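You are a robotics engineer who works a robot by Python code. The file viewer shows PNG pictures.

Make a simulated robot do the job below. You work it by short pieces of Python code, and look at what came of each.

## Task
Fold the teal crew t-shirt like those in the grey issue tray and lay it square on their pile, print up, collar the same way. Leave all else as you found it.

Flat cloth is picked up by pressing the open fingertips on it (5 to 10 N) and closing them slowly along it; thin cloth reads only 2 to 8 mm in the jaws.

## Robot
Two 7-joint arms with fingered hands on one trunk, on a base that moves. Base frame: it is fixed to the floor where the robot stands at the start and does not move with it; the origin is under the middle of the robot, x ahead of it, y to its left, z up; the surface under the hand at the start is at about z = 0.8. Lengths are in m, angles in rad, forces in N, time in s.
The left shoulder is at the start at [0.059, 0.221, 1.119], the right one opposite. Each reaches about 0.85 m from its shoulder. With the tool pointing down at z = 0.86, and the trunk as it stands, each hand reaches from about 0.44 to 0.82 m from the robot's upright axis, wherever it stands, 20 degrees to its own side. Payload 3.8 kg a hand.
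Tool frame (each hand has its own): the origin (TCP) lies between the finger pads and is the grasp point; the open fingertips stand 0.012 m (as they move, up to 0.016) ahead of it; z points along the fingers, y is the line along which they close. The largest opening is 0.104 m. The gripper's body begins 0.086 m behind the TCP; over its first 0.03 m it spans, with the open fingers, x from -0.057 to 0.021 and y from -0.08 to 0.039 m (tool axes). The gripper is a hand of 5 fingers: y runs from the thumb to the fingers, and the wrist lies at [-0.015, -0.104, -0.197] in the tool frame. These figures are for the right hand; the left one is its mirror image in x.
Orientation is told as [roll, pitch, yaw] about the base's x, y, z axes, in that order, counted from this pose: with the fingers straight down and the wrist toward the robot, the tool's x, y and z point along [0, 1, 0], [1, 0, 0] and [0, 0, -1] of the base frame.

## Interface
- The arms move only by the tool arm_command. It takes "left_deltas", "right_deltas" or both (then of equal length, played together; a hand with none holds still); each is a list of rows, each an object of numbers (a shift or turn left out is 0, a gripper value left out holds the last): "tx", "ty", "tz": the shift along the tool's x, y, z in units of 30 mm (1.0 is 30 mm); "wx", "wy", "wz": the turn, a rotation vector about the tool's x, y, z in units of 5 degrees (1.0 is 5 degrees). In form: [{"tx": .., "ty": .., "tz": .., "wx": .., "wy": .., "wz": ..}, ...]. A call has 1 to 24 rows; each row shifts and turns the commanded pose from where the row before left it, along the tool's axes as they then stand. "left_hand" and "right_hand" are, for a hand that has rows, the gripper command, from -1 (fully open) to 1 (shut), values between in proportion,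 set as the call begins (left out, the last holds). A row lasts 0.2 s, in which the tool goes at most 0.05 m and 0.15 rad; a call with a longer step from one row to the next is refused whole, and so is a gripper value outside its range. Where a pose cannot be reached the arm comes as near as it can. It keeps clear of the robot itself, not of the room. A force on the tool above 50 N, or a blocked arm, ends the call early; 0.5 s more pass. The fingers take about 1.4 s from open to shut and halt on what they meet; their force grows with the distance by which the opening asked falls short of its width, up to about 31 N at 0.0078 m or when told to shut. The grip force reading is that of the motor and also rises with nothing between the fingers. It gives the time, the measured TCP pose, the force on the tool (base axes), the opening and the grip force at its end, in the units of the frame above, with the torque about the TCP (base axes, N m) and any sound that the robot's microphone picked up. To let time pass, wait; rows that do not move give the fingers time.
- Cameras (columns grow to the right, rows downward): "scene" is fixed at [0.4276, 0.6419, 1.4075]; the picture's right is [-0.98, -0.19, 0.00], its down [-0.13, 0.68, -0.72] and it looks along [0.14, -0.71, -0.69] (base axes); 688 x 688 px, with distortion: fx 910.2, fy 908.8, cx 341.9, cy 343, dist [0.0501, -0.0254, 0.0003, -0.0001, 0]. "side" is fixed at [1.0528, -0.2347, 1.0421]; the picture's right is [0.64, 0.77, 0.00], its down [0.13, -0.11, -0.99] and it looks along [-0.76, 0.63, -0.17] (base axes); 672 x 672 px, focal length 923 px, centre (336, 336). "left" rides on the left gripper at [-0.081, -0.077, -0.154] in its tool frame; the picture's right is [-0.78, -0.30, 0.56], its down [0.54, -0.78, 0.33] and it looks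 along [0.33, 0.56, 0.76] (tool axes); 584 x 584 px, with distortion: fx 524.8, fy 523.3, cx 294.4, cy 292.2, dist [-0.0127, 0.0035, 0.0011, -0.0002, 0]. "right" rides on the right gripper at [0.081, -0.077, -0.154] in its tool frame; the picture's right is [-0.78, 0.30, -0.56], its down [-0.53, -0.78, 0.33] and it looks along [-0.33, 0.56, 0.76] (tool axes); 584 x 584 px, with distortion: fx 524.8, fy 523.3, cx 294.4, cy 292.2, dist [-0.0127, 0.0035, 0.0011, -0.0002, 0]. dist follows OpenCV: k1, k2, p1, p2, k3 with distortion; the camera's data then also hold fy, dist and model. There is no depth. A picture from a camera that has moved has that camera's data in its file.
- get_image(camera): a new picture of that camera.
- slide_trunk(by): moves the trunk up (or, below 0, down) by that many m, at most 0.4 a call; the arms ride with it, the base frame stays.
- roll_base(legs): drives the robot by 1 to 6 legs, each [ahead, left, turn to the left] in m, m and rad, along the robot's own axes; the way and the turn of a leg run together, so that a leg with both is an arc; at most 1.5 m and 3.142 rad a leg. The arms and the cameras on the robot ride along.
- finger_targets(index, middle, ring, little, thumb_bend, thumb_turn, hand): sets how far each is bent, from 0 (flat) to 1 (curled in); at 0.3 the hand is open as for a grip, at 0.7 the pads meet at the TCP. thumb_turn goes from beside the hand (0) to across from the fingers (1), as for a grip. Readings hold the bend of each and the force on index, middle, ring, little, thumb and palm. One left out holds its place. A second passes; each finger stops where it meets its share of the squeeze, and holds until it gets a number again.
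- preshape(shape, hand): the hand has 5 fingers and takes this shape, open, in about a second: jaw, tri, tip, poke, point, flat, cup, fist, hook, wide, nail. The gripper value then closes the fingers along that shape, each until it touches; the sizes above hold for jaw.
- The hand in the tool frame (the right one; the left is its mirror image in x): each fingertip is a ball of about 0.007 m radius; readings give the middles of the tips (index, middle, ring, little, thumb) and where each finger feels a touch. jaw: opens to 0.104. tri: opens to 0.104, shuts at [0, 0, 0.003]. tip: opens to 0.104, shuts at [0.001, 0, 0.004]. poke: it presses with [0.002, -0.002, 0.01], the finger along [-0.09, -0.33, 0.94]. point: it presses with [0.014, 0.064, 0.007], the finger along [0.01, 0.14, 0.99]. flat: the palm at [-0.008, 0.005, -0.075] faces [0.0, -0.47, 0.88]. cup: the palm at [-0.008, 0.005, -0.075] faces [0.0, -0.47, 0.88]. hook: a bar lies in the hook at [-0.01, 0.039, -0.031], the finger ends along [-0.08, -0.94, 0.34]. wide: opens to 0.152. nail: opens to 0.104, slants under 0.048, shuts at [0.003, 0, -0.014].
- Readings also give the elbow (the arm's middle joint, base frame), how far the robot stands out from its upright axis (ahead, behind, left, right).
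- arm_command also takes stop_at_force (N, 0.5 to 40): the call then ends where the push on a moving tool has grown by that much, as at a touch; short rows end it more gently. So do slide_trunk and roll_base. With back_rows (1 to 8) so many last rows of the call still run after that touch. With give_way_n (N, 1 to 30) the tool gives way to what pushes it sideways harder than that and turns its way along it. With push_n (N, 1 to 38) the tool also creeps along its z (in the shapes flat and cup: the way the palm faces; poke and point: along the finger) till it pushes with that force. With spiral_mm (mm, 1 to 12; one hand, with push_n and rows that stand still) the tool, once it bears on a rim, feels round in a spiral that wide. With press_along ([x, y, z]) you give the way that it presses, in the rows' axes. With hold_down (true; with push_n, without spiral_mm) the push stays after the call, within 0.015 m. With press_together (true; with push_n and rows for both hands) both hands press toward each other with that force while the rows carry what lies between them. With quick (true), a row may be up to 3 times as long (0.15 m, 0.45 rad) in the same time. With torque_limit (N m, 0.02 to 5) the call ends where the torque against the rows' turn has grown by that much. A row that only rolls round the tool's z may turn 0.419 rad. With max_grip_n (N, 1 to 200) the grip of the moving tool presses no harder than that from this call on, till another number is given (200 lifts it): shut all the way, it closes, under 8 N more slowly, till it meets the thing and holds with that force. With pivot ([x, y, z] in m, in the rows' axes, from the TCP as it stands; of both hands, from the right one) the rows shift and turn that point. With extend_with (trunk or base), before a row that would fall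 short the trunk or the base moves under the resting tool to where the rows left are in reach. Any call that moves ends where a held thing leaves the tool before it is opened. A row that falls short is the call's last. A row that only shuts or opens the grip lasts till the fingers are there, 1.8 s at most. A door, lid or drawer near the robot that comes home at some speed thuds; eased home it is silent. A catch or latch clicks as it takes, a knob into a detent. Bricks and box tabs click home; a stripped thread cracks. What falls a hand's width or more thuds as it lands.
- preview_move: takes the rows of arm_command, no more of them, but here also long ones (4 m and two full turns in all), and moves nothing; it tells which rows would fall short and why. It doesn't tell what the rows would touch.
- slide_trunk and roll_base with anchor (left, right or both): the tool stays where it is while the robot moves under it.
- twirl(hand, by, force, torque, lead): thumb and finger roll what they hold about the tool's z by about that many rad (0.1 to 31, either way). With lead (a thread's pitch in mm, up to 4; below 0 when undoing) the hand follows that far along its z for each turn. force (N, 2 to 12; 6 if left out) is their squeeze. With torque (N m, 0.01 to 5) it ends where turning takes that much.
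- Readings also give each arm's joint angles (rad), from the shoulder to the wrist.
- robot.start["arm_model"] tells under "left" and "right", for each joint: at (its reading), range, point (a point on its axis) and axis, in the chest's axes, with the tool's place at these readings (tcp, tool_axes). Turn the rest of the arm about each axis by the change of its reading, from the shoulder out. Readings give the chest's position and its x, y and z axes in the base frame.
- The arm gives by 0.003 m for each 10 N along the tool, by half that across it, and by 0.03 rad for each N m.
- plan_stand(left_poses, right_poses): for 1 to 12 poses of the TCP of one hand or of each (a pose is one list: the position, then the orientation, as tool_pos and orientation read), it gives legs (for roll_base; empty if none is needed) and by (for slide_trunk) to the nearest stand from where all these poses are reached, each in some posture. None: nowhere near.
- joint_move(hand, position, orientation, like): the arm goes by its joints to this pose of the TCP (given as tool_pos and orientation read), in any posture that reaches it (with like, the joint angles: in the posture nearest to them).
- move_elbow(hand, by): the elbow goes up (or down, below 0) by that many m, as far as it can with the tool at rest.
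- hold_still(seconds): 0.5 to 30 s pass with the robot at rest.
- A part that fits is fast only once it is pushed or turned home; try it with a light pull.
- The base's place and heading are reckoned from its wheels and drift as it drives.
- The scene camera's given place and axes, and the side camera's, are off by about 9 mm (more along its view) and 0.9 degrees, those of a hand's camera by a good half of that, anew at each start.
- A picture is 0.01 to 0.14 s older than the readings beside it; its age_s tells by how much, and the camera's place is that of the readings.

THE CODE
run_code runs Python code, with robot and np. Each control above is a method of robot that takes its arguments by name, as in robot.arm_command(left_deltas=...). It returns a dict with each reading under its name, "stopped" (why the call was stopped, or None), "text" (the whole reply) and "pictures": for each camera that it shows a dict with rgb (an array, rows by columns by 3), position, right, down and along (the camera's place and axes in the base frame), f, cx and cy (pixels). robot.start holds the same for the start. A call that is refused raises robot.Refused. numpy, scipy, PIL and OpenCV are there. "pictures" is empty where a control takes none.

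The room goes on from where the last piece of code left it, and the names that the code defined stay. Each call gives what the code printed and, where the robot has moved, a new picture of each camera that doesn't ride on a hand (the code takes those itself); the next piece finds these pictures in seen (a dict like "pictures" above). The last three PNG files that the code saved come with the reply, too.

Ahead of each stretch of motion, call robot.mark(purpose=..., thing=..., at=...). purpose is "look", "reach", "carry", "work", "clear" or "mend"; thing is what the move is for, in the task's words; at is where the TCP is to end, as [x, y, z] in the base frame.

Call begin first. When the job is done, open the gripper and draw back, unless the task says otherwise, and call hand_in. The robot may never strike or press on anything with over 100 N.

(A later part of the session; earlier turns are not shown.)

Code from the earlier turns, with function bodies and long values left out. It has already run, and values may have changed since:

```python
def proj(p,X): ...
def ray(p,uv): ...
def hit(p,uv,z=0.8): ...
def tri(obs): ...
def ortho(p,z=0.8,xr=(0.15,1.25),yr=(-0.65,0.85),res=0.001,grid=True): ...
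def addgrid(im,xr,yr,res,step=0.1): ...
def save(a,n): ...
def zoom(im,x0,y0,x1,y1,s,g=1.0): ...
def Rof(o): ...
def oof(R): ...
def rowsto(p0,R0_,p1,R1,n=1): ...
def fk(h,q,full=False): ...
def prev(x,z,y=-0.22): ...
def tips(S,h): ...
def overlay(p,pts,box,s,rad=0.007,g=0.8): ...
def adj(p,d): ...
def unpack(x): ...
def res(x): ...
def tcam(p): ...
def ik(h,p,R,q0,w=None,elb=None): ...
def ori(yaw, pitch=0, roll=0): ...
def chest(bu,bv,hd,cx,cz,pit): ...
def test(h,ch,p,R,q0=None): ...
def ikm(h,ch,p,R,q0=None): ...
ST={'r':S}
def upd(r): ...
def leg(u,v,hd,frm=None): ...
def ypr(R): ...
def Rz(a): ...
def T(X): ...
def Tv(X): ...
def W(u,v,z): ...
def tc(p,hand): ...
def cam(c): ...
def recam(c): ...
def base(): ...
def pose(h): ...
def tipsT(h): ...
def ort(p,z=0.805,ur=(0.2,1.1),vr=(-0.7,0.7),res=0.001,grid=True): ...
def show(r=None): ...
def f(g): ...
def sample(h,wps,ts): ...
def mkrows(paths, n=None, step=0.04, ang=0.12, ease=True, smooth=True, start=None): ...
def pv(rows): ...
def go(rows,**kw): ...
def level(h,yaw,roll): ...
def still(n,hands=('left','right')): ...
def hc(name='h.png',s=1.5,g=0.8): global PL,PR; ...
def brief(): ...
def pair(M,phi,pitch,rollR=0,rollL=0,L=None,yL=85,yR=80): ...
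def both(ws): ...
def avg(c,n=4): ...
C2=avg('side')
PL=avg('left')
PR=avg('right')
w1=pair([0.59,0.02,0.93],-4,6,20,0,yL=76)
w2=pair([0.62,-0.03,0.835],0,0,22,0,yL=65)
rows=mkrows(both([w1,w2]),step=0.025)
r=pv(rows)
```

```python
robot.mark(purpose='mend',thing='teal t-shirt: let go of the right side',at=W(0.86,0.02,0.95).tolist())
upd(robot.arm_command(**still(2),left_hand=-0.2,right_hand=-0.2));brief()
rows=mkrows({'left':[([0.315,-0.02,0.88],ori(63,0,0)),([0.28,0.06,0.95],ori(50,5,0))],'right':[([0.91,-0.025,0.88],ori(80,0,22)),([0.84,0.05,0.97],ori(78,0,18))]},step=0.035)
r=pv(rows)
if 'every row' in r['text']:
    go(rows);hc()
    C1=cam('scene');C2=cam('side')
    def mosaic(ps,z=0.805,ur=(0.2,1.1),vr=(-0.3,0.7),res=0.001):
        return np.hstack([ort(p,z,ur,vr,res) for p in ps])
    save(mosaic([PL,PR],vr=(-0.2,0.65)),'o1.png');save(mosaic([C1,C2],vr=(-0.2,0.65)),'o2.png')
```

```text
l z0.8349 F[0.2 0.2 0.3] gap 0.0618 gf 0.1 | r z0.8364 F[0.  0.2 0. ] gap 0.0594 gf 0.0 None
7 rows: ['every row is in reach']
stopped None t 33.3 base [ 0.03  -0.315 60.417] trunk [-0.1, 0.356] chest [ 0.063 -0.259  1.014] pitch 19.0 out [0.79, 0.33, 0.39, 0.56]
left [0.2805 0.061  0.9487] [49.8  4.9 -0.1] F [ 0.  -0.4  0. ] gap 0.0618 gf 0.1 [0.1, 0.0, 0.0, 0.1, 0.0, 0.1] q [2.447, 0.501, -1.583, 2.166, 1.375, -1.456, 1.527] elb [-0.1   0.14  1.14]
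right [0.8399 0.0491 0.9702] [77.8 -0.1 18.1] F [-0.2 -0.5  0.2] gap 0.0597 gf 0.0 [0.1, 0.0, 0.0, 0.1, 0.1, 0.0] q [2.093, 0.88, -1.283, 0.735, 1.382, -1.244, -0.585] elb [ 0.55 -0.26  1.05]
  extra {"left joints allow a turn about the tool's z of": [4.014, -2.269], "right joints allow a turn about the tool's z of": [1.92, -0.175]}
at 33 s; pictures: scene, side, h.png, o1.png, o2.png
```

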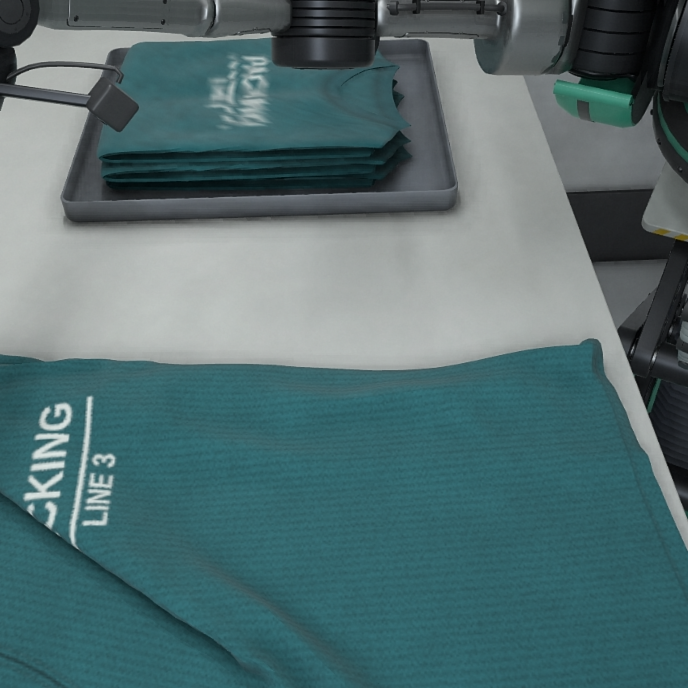

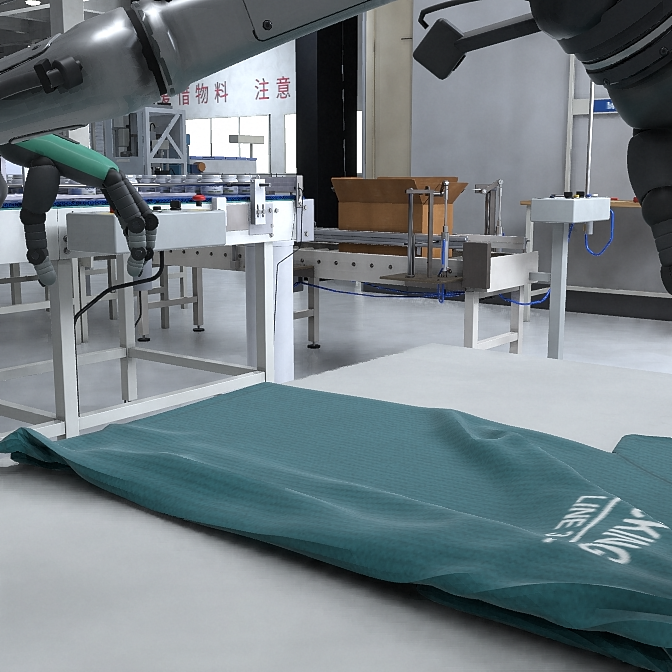

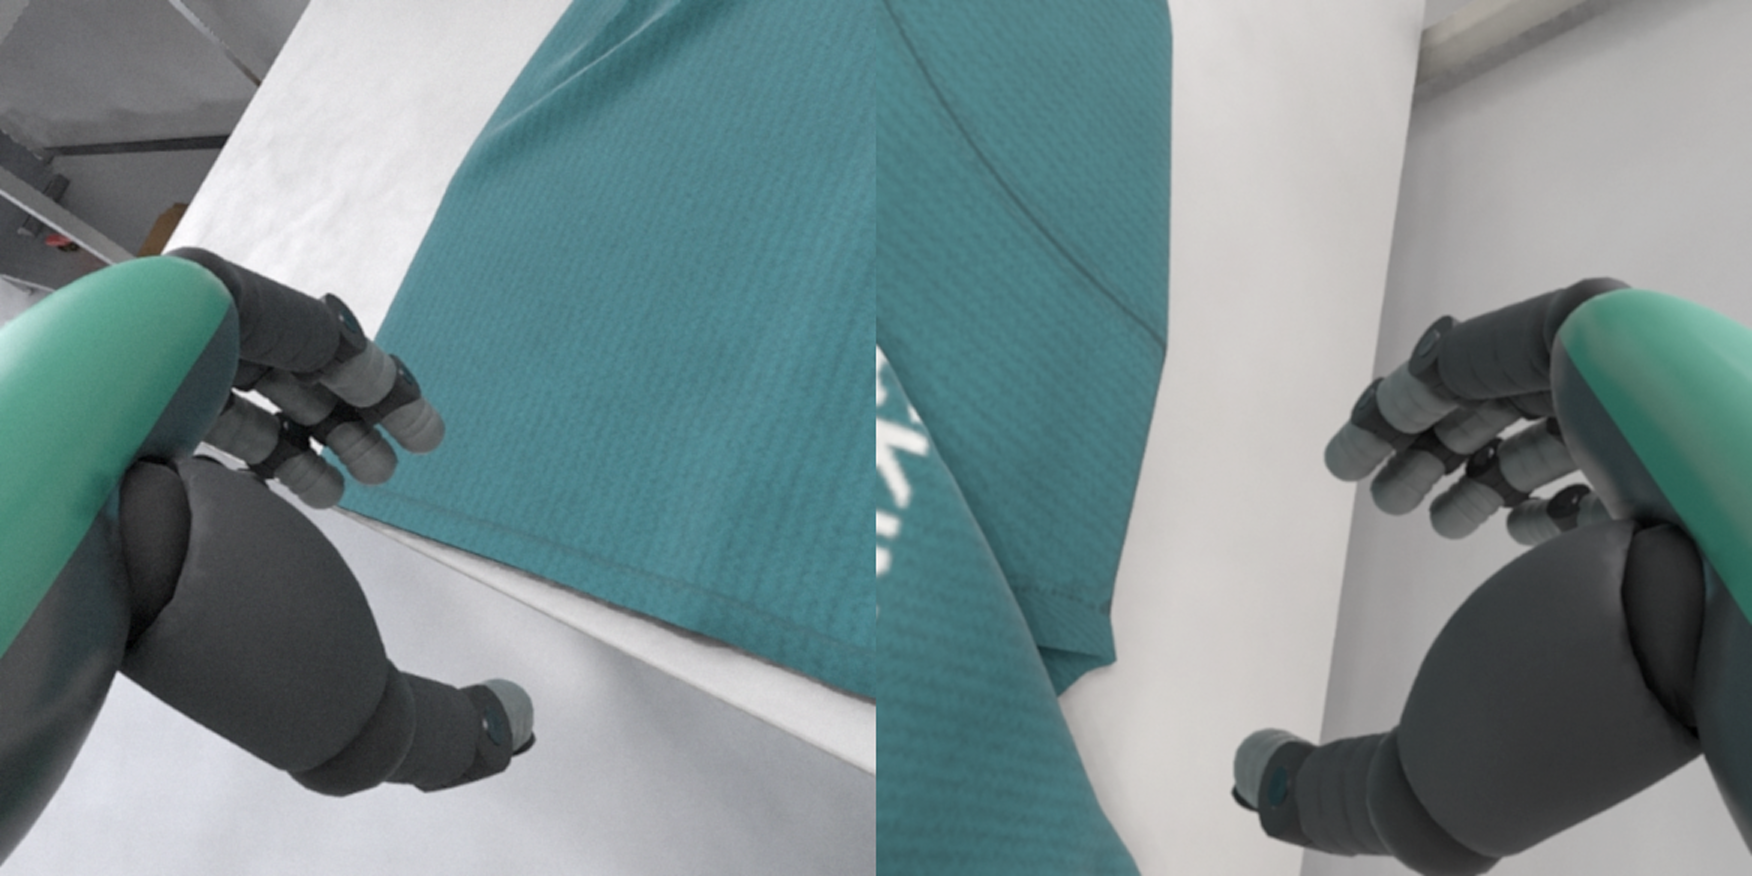

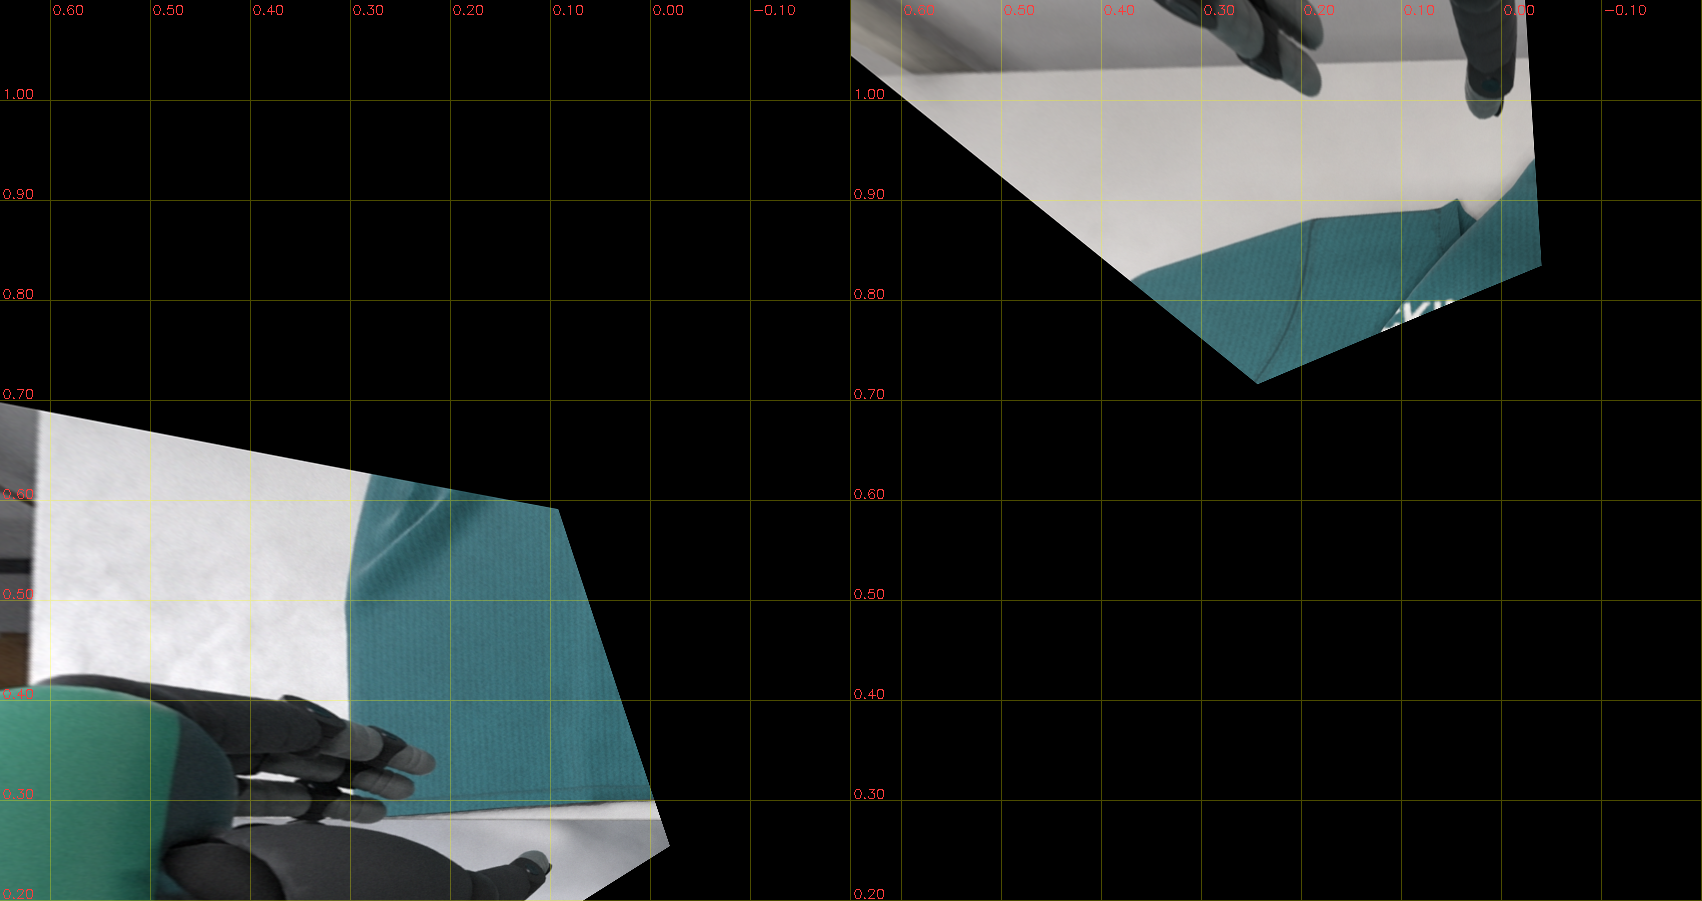

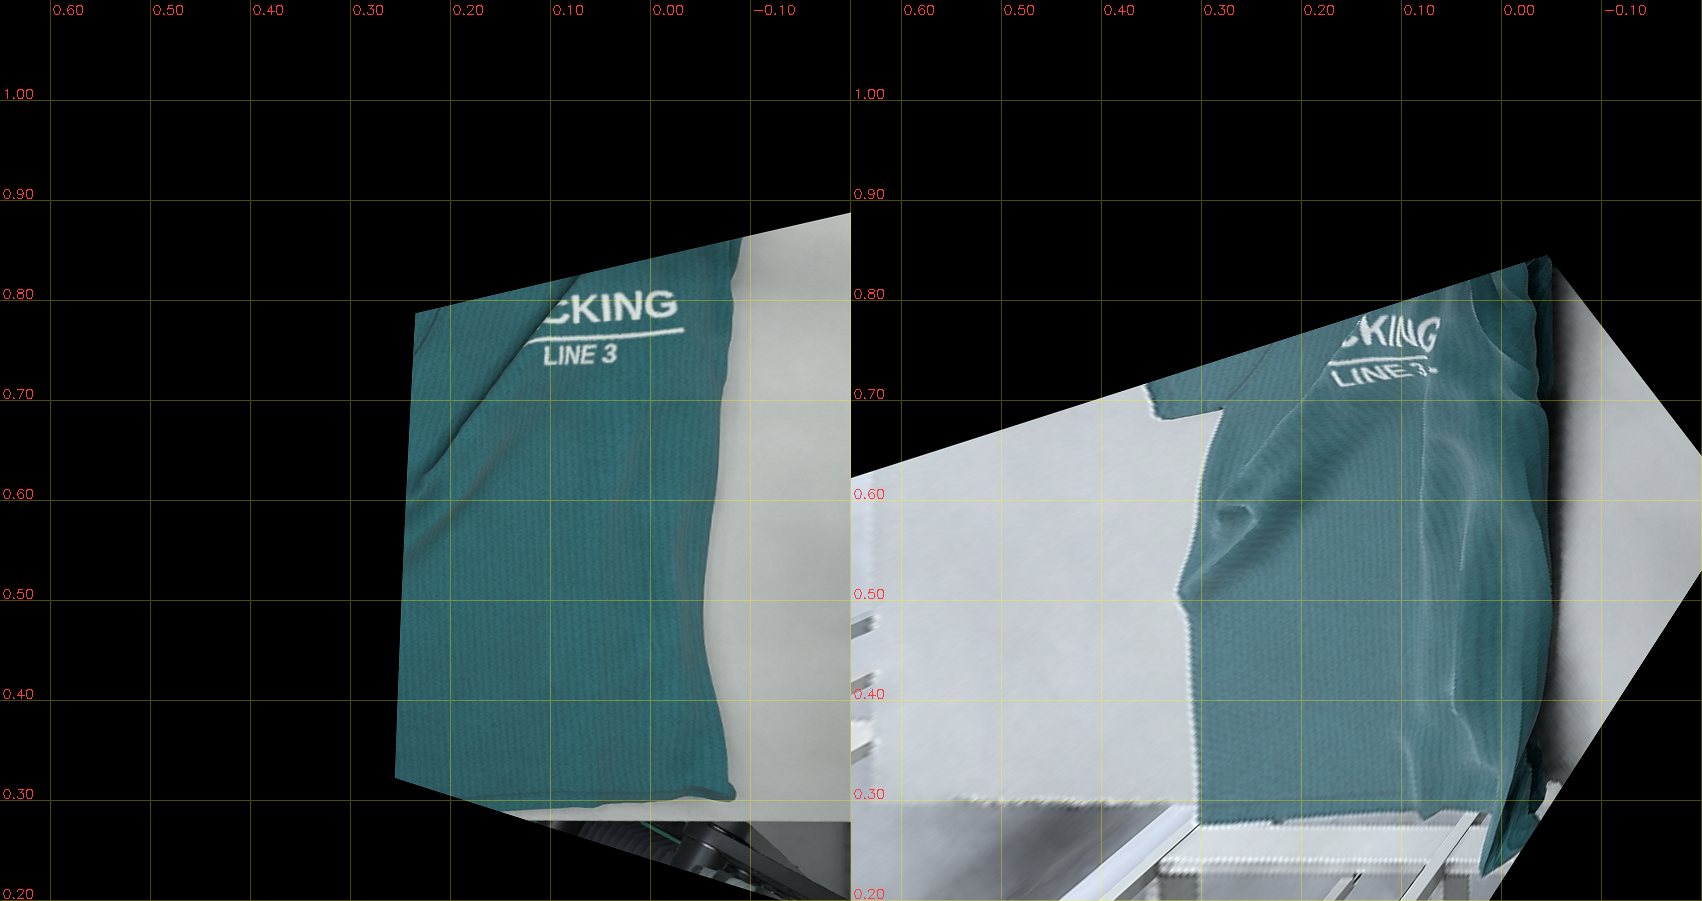

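```python
def ftip(h): 
    t=np.array(ST['r'][h+'_fingertips']);return (t[0]+t[1])/2
Rl=ori(10,20,0);ft=ftip('left')
pA=np.array([0.338,0.197,0.818])-Rl@ft
print(pA,pA+Rl@np.array(ST['r']['left_fingertips'][4]))
rows=mkrows({'left':[(pA+[-0.01,-0.03,0.06],ori(20,16,0)),(pA,Rl)],'right':[([0.845,0.095,0.93],ori(76,1,19)),([0.85,0.115,0.89],ori(75,2,20))]},step=0.035)
r=pv(rows)
if 'every row' in r['text']:
    robot.mark(purpose='reach',thing='teal t-shirt (left hem and shoulder)',at=W(*pA).tolist())
    go(rows);hc()
    save(mosaic([PL,PR],vr=(-0.2,0.65)),'o1.png')
```

```text
[0.30203142 0.18791612 0.80884319] [0.26715484 0.18136026 0.79230945]
8 rows: ['every row is in reach']
stopped None t 35.3 base [ 0.03  -0.315 60.417] trunk [-0.1, 0.356] chest [ 0.063 -0.259  1.014] pitch 18.9 out [0.85, 0.33, 0.5, 0.54]
left [0.3025 0.1876 0.8093] [10.3 20.4  0.3] F [-0.  -1.2  0.2] gap 0.0618 gf 0.0 [0.0, 0.1, 0.1, 0.0, 0.0, 0.0] q [2.023, 0.878, -1.836, 2.007, 1.084, -0.44, 0.581] elb [-0.19  0.17  1.02]
right [0.8489 0.116  0.8904] [75.5  2.2 19.9] F [ 0.   0.  -0.1] gap 0.0597 gf 0.1 [0.1, 0.0, 0.0, 0.1, 0.1, 0.0] q [1.953, 0.674, -1.269, 0.485, 1.347, -1.007, -0.597] elb [ 0.53 -0.2   1.02]
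  extra {"left joints allow a turn about the tool's z of": [0.0, -2.618], "right joints allow a turn about the tool's z of": [1.396, 0.0]}
at 35 s; pictures: scene, side, h.png, o1.png
```

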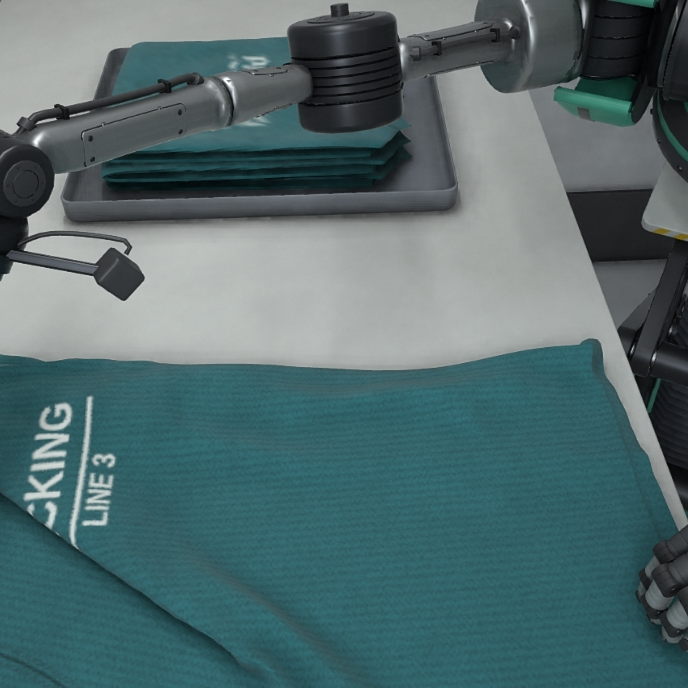

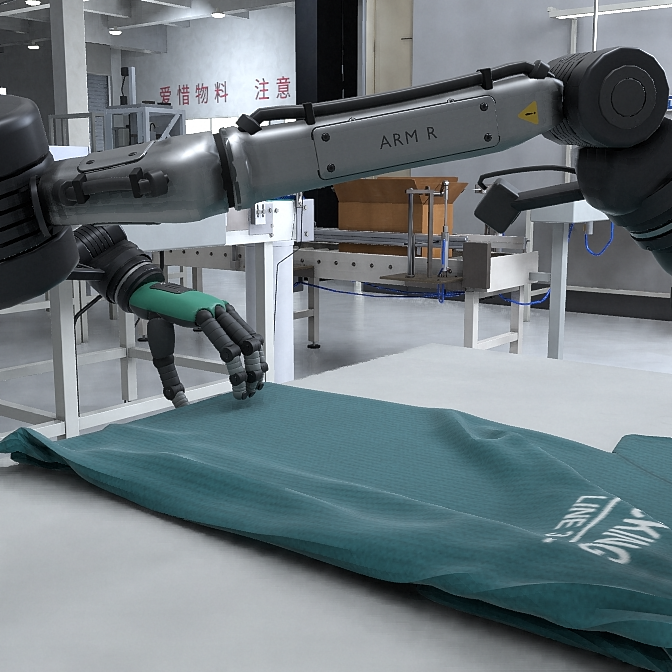

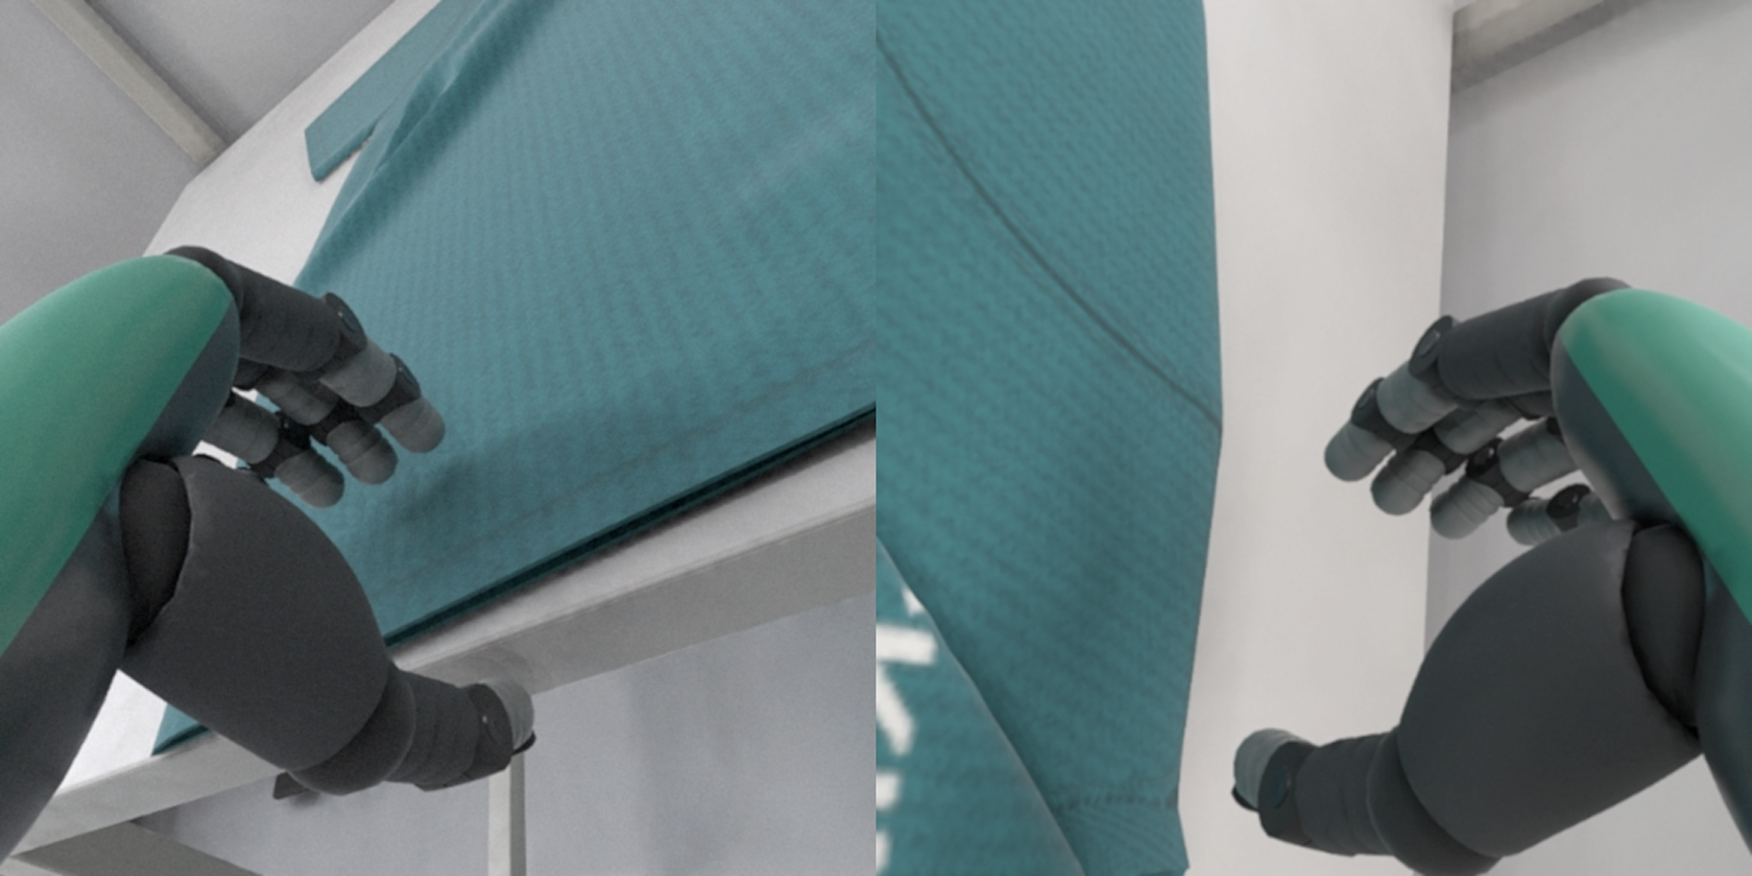

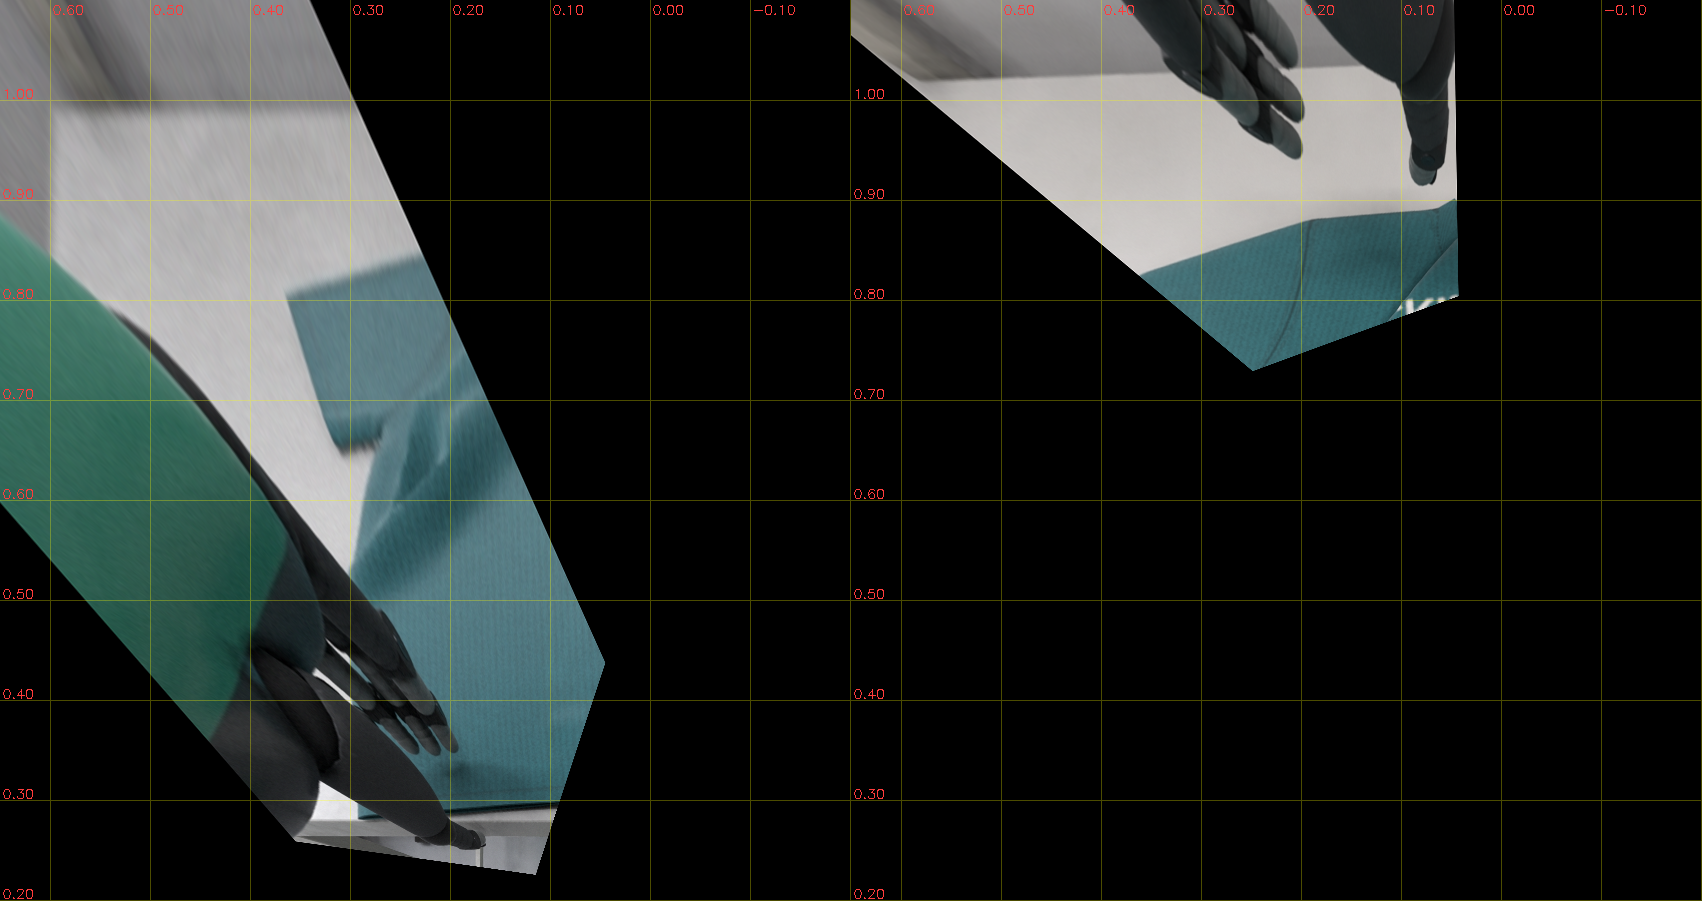

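```python
def hitu(p,uv,u):
    d=ray(p,uv);return p['position']+d*(u-p['position'][0])/d[0]
for uv in [(700/1.5,578/1.5),(700/1.5,645/1.5),(870/1.5,508/1.5),(870/1.5,592/1.5)]:
    print(np.round(hit(PL,uv,0.8),4),np.round(hitu(PL,uv,0.279),4))
print('hem',np.round(hit(PL,(155/1.5,750/1.5),0.803),4),np.round(hit(PL,(400/1.5,636/1.5),0.805),4))
robot.mark(purpose='work',thing='teal t-shirt: draw the hem over the table edge',at=W(0.257,0.18,0.80).tolist())
p,R=pose('left')
rows=mkrows({'left':[(p+[0,-0.008,-0.007],R)]},n=2)
go(rows)
dn=(R.T@np.array([0,0,-1.])).tolist()
r=upd(robot.arm_command(**still(5,['left']),push_n=5,press_along=dn));brief();print(np.round(tipsT('left'),4))
```

```text
[0.28   0.1303 0.8   ] [0.279  0.1298 0.8014]
[0.2667 0.1328 0.8   ] [0.279  0.14   0.7801]
[0.2819 0.0989 0.8   ] [0.279  0.0986 0.8039]
[0.2667 0.1038 0.8   ] [0.279  0.1062 0.7801]
hem [0.284  0.2942 0.803 ] [0.2888 0.2009 0.805 ]
stopped None t 35.9 base [ 0.03  -0.315 60.417] trunk [-0.1, 0.356] chest [ 0.063 -0.259  1.014] pitch 18.9 out [0.85, 0.33, 0.5, 0.54]
left [0.3029 0.1798 0.8024] [10.4 20.4  0.3] F [ 0.  -1.3  0. ] gap 0.0618 gf 0.1 [0.1, 0.0, 0.0, 0.0, 0.0, 0.0] q [1.99, 0.88, -1.82, 2.03, 1.011, -0.454, 0.637] elb [-0.19  0.17  1.01]
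right [0.8492 0.1162 0.8897] [75.5  2.1 19.8] F [-0.1 -0.3  0. ] gap 0.0597 gf 0.1 [0.0, 0.1, 0.0, 0.1, 0.0, 0.0] q [1.953, 0.672, -1.269, 0.48, 1.347, -1.005, -0.599] elb [ 0.53 -0.2   1.02]
  extra {"left joints allow a turn about the tool's z of": [0.0, -2.618]}
l z0.7970 F[-1.2 -1.4  5.4] gap 0.0624 gf 0.0 | r z0.8902 F[ 0.2  0.2 -0.3] gap 0.0597 gf 0.2 None
[[0.3412 0.181  0.8079]
 [0.3384 0.1974 0.8067]
 [0.3339 0.2128 0.8093]
 [0.3286 0.2277 0.8228]
 [0.2683 0.1733 0.7799]]
at 37 s; pictures: scene, side
```

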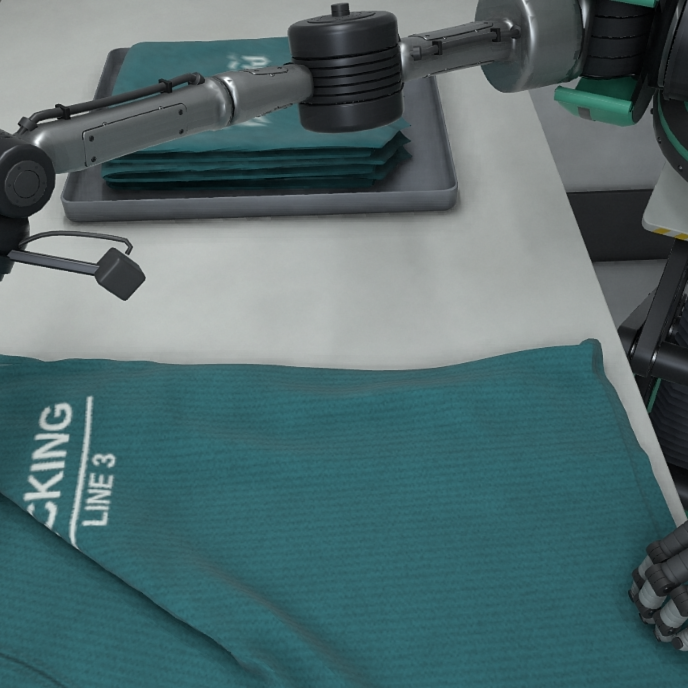

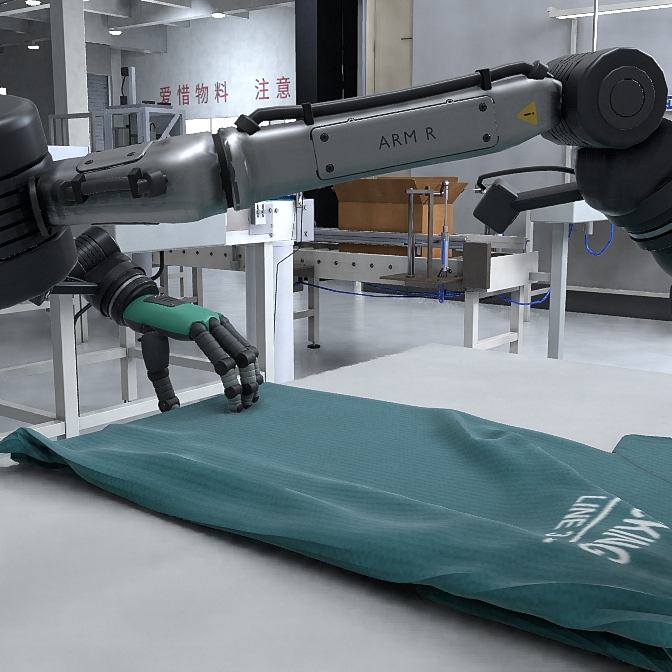

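```python
p,R=pose('left')
rows=mkrows({'left':[(p+[-0.046,0,0],R)]},n=6)
r=go(rows,push_n=5,press_along=dn);print(np.round(tipsT('left'),4));hc()
```

```text
stopped None t 39.0 base [ 0.03  -0.315 60.417] trunk [-0.1, 0.356] chest [ 0.062 -0.26   1.014] pitch 18.9 out [0.85, 0.33, 0.53, 0.54]
left [0.2577 0.179  0.7969] [10.1 21.1  0.1] F [ 1.5 -1.1  5.5] gap 0.0621 gf 0.0 [0.0, 0.1, 0.0, 0.1, 0.0, 0.1] q [1.986, 1.044, -1.847, 2.14, 1.028, -0.415, 0.555] elb [-0.23  0.15  1.01]
right [0.8488 0.1154 0.8902] [75.5  2.2 19.8] F [ 0.1  0.1 -0.3] gap 0.0597 gf 0.0 [0.1, 0.0, 0.1, 0.0, 0.1, 0.1] q [1.951, 0.674, -1.269, 0.485, 1.347, -1.007, -0.597] elb [ 0.53 -0.2   1.02]
  extra {"left joints allow a turn about the tool's z of": [0.0, -2.443]}
[[0.2953 0.1792 0.8072]
 [0.2932 0.1965 0.8067]
 [0.2887 0.2118 0.8093]
 [0.2835 0.2268 0.8229]
 [0.2232 0.1725 0.7797]]
at 39 s; pictures: scene, side, h.png
```

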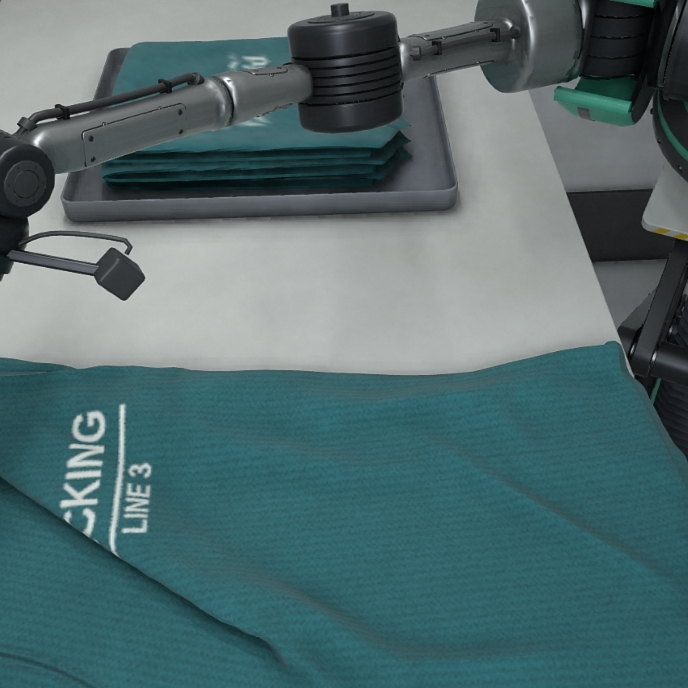

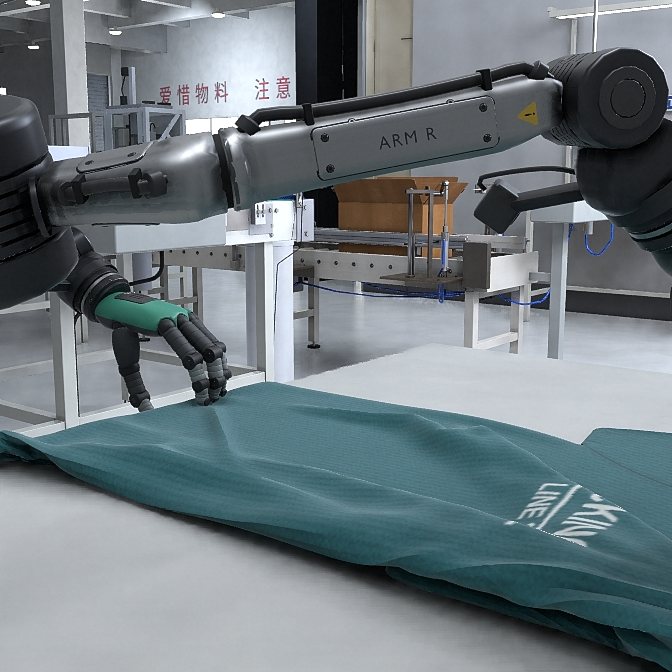

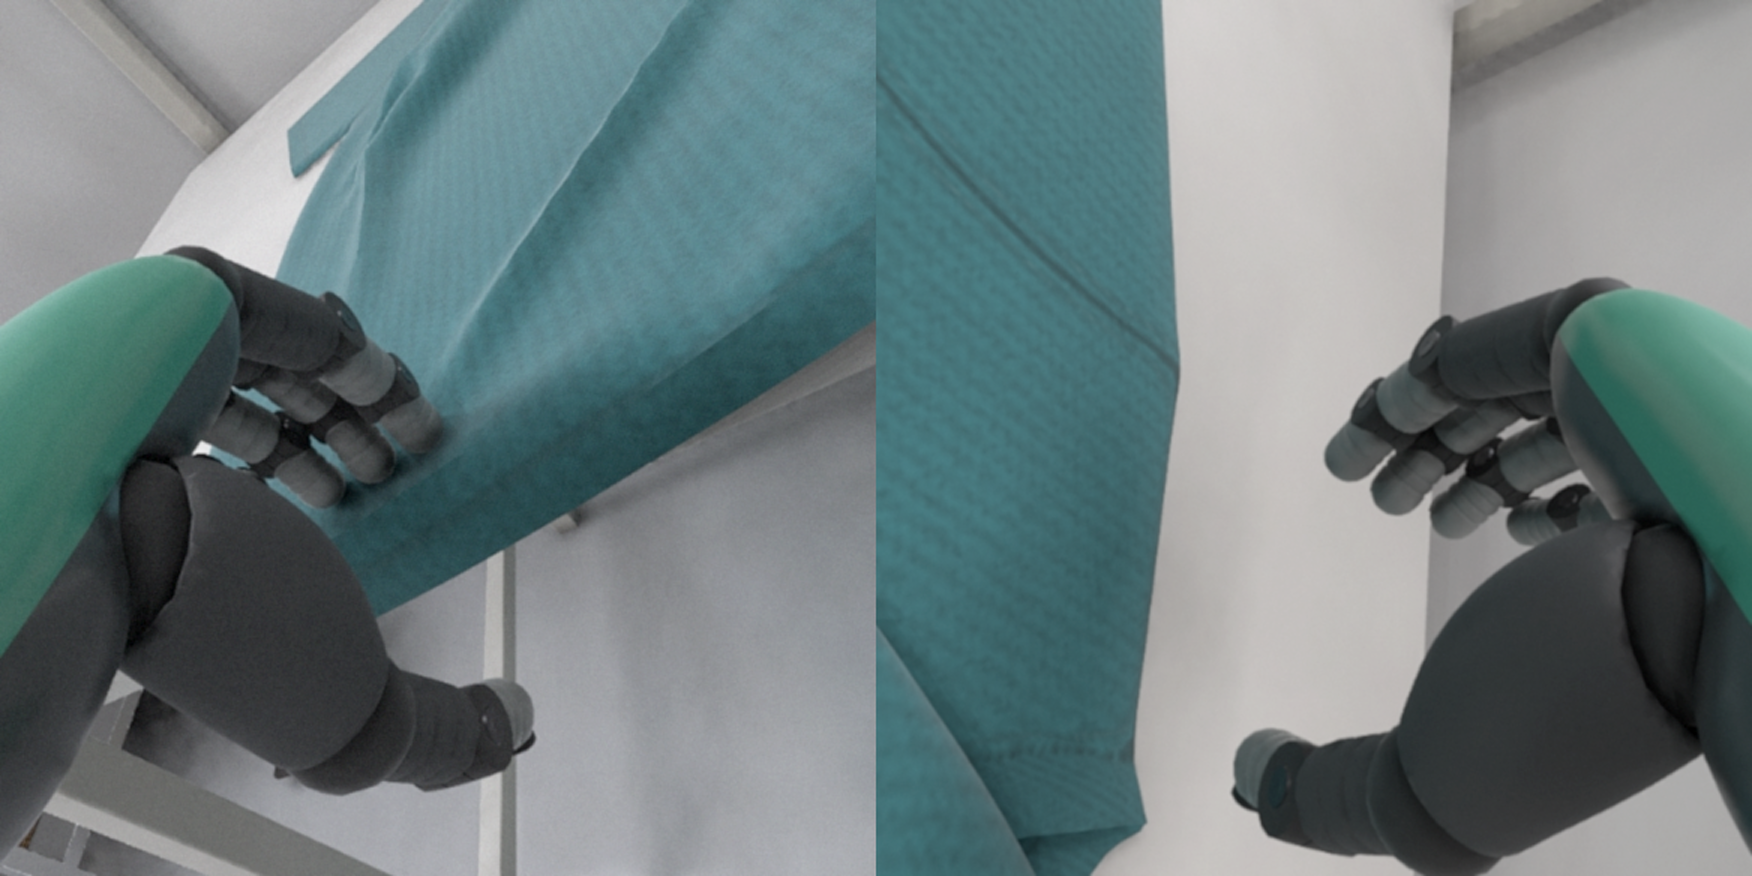

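```python
ft=ftip('left');ws=[]
for pit,c in [(35,(0.292,0.188,0.816)),(60,(0.287,0.188,0.821)),(85,(0.282,0.188,0.824))]:
    Rl=ori(10,pit,0);ws.append((np.array(c)-Rl@ft,Rl));print(np.round(ws[-1][0],4),np.round(ws[-1][0]+Rl@np.array(ST['r']['left_fingertips'][4]),4))
rows=mkrows({'left':ws},ang=0.11)
r=pv(rows)
if 'every row' in r['text']:
    robot.mark(purpose='reach',thing='teal t-shirt (hem, both layers)',at=W(*ws[-1][0]).tolist())
    go(rows);hc();print(np.round(tipsT('left'),4))
```

```text
[0.2589 0.1798 0.7972] [0.2294 0.1742 0.772 ]
[0.2649 0.1818 0.7896] [0.2486 0.1785 0.7541]
[0.2751 0.1844 0.7859] [0.2751 0.184  0.7467]
12 rows: ['every row is in reach']
stopped None t 42.3 base [ 0.03  -0.315 60.417] trunk [-0.1, 0.356] chest [ 0.063 -0.259  1.014] pitch 18.9 out [0.85, 0.33, 0.42, 0.54]
left [0.2732 0.1841 0.7821] [12.  84.2  1.9] F [-0.  -1.7  0.1] gap 0.0612 gf 0.1 [0.1, 0.1, 0.0, 0.0, 0.1, 0.0] q [0.365, 0.48, -0.464, 1.723, -0.096, 0.695, 0.649] elb [-0.2  -0.03  0.74]
right [0.8492 0.116  0.8905] [75.1  2.1 19.8] F [0.  0.  0.2] gap 0.0597 gf 0.0 [0.0, 0.0, 0.1, 0.0, 0.0, 0.0] q [1.955, 0.67, -1.272, 0.482, 1.342, -1.007, -0.586] elb [ 0.53 -0.2   1.02]
  extra {"left joints allow a turn about the tool's z of": [3.665, -1.047]}
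[[0.2818 0.1793 0.8198]
 [0.2794 0.1963 0.8189]
 [0.2737 0.2117 0.82  ]
 [0.2579 0.2247 0.8238]
 [0.2728 0.1835 0.743 ]]
at 42 s; pictures: scene, side, h.png
```

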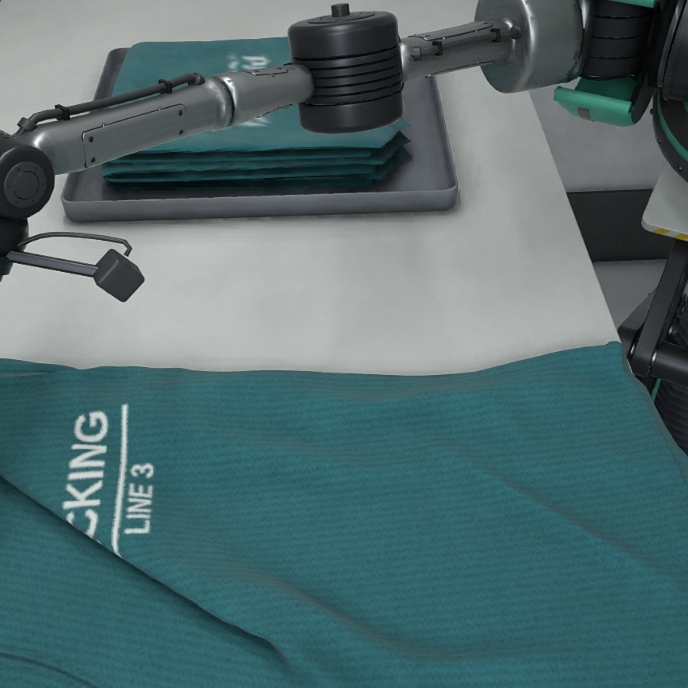

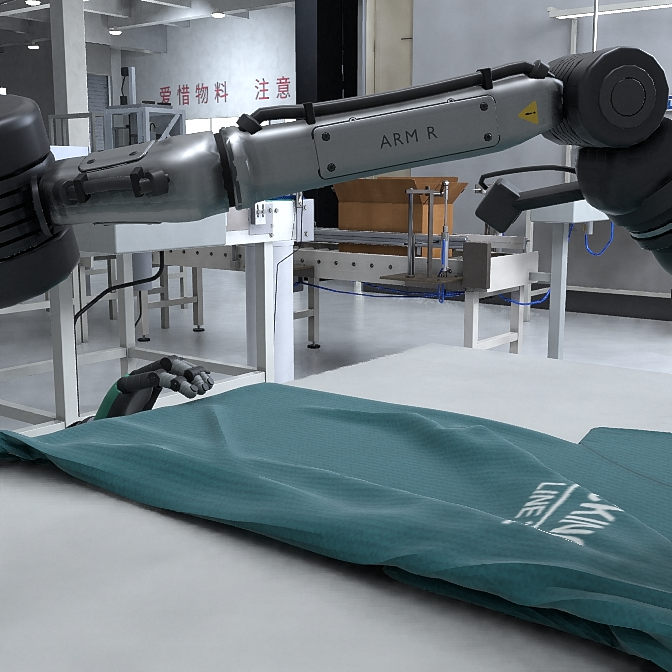

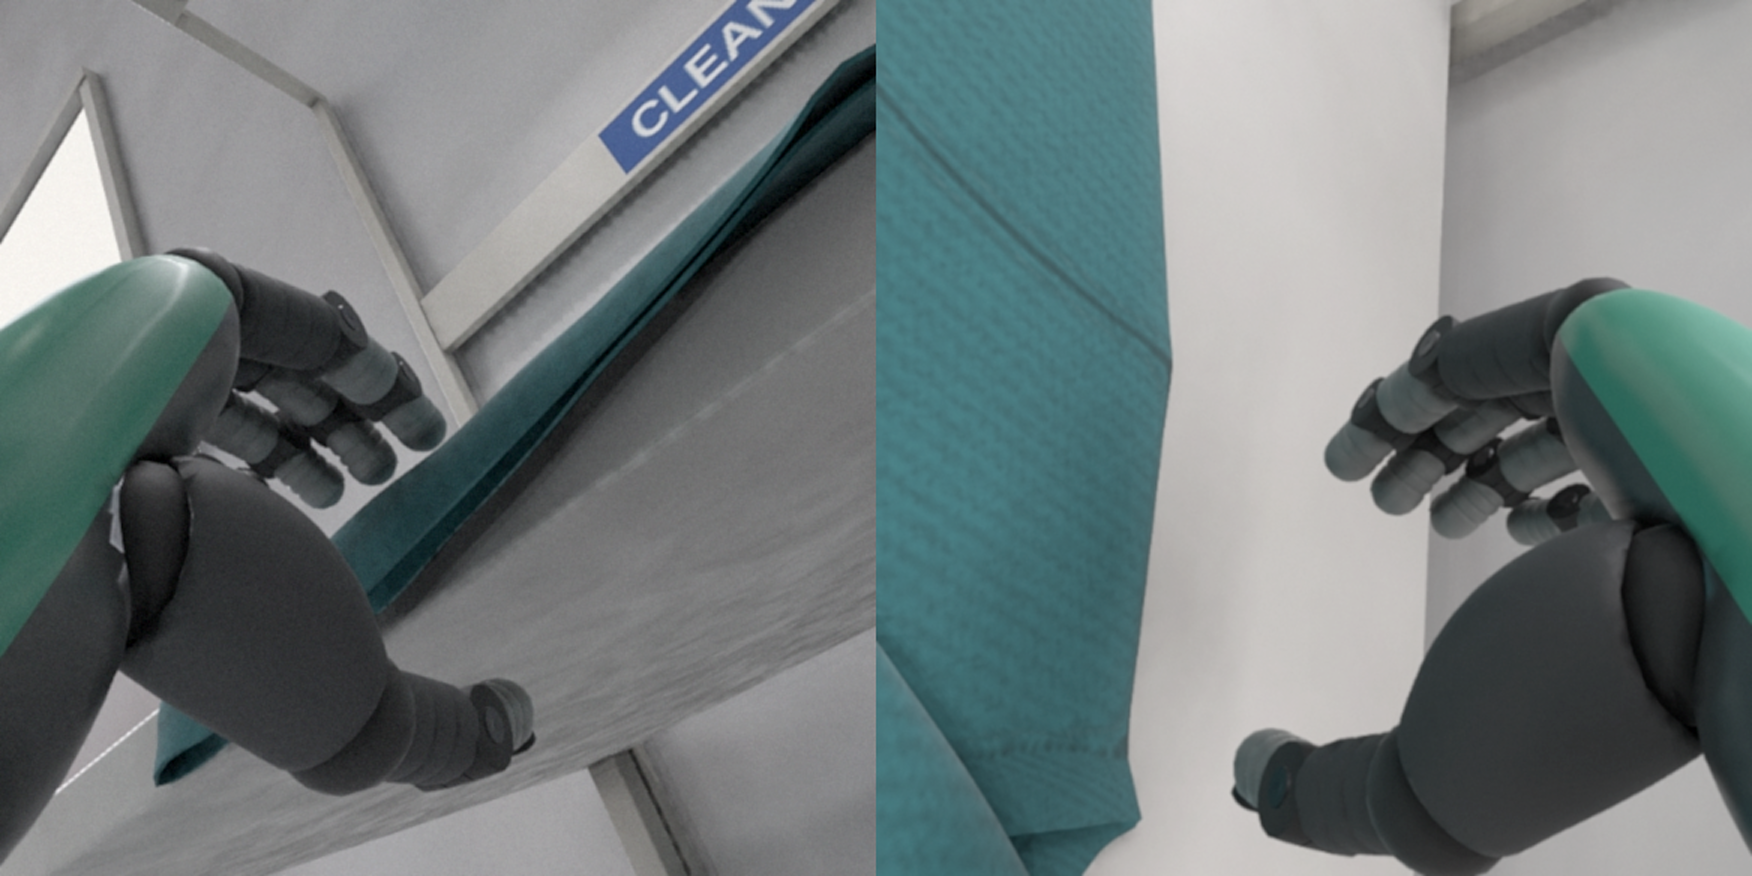

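```python
def camat(p_now,h,pos,R):
    p0,R0_=pose(h);q=dict(p_now);M=R@R0_.T
    q['position']=np.array(pos)+M@(p_now['position']-p0)
    for k in ['right','down','along']: q[k]=M@p_now[k]
    return q
Pprev=camat(PL,'left',[0.2577,0.179,0.7969],ori(10.1,21.1,0.1))
def plane(p,a,b):
    n=np.cross(ray(p,a),ray(p,b));return n/np.linalg.norm(n),p['position']
def onplane(p,uv,pl):
    d=ray(p,uv);n,o=pl;return p['position']+d*((o-p['position'])@n)/(d@n)
pl=plane(Pprev,(378/1.5,615/1.5),(560/1.5,520/1.5))
for n,uv in [('top',(370,595)),('top',(460,497)),('top',(560,397)),('bot',(385,607)),('bot',(480,510)),('bot',(570,405))]:
    print(n,np.round(onplane(PL,np.array(uv)/1.5,pl),4))
for uv in [(480,545),(700,405),(870,293)]: print('slab bottom',np.round(hit(PL,np.array(uv)/1.5,0.78),4))
print('corner',np.round(hitu(PL,(158/1.5,783/1.5),0.255),4))
save(ort(PR,0.805,(0.7,1.0),(-0.05,0.4),0.0005),'o1.png')
save(zoom(avg('left')['rgb'],200,200,450,450,5,0.5),'z1.png')
```

```text
top [0.2647 0.2002 0.7811]
top [0.2629 0.1648 0.7863]
top [0.2621 0.1332 0.79  ]
bot [0.2681 0.2    0.7779]
bot [0.2667 0.1638 0.7827]
bot [0.264  0.1329 0.7882]
slab bottom [0.2758 0.1733 0.78  ]
slab bottom [0.2828 0.1158 0.78  ]
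slab bottom [0.2857 0.0795 0.78  ]
corner [0.255  0.2864 0.769 ]
at 42 s; pictures: o1.png, z1.png
```

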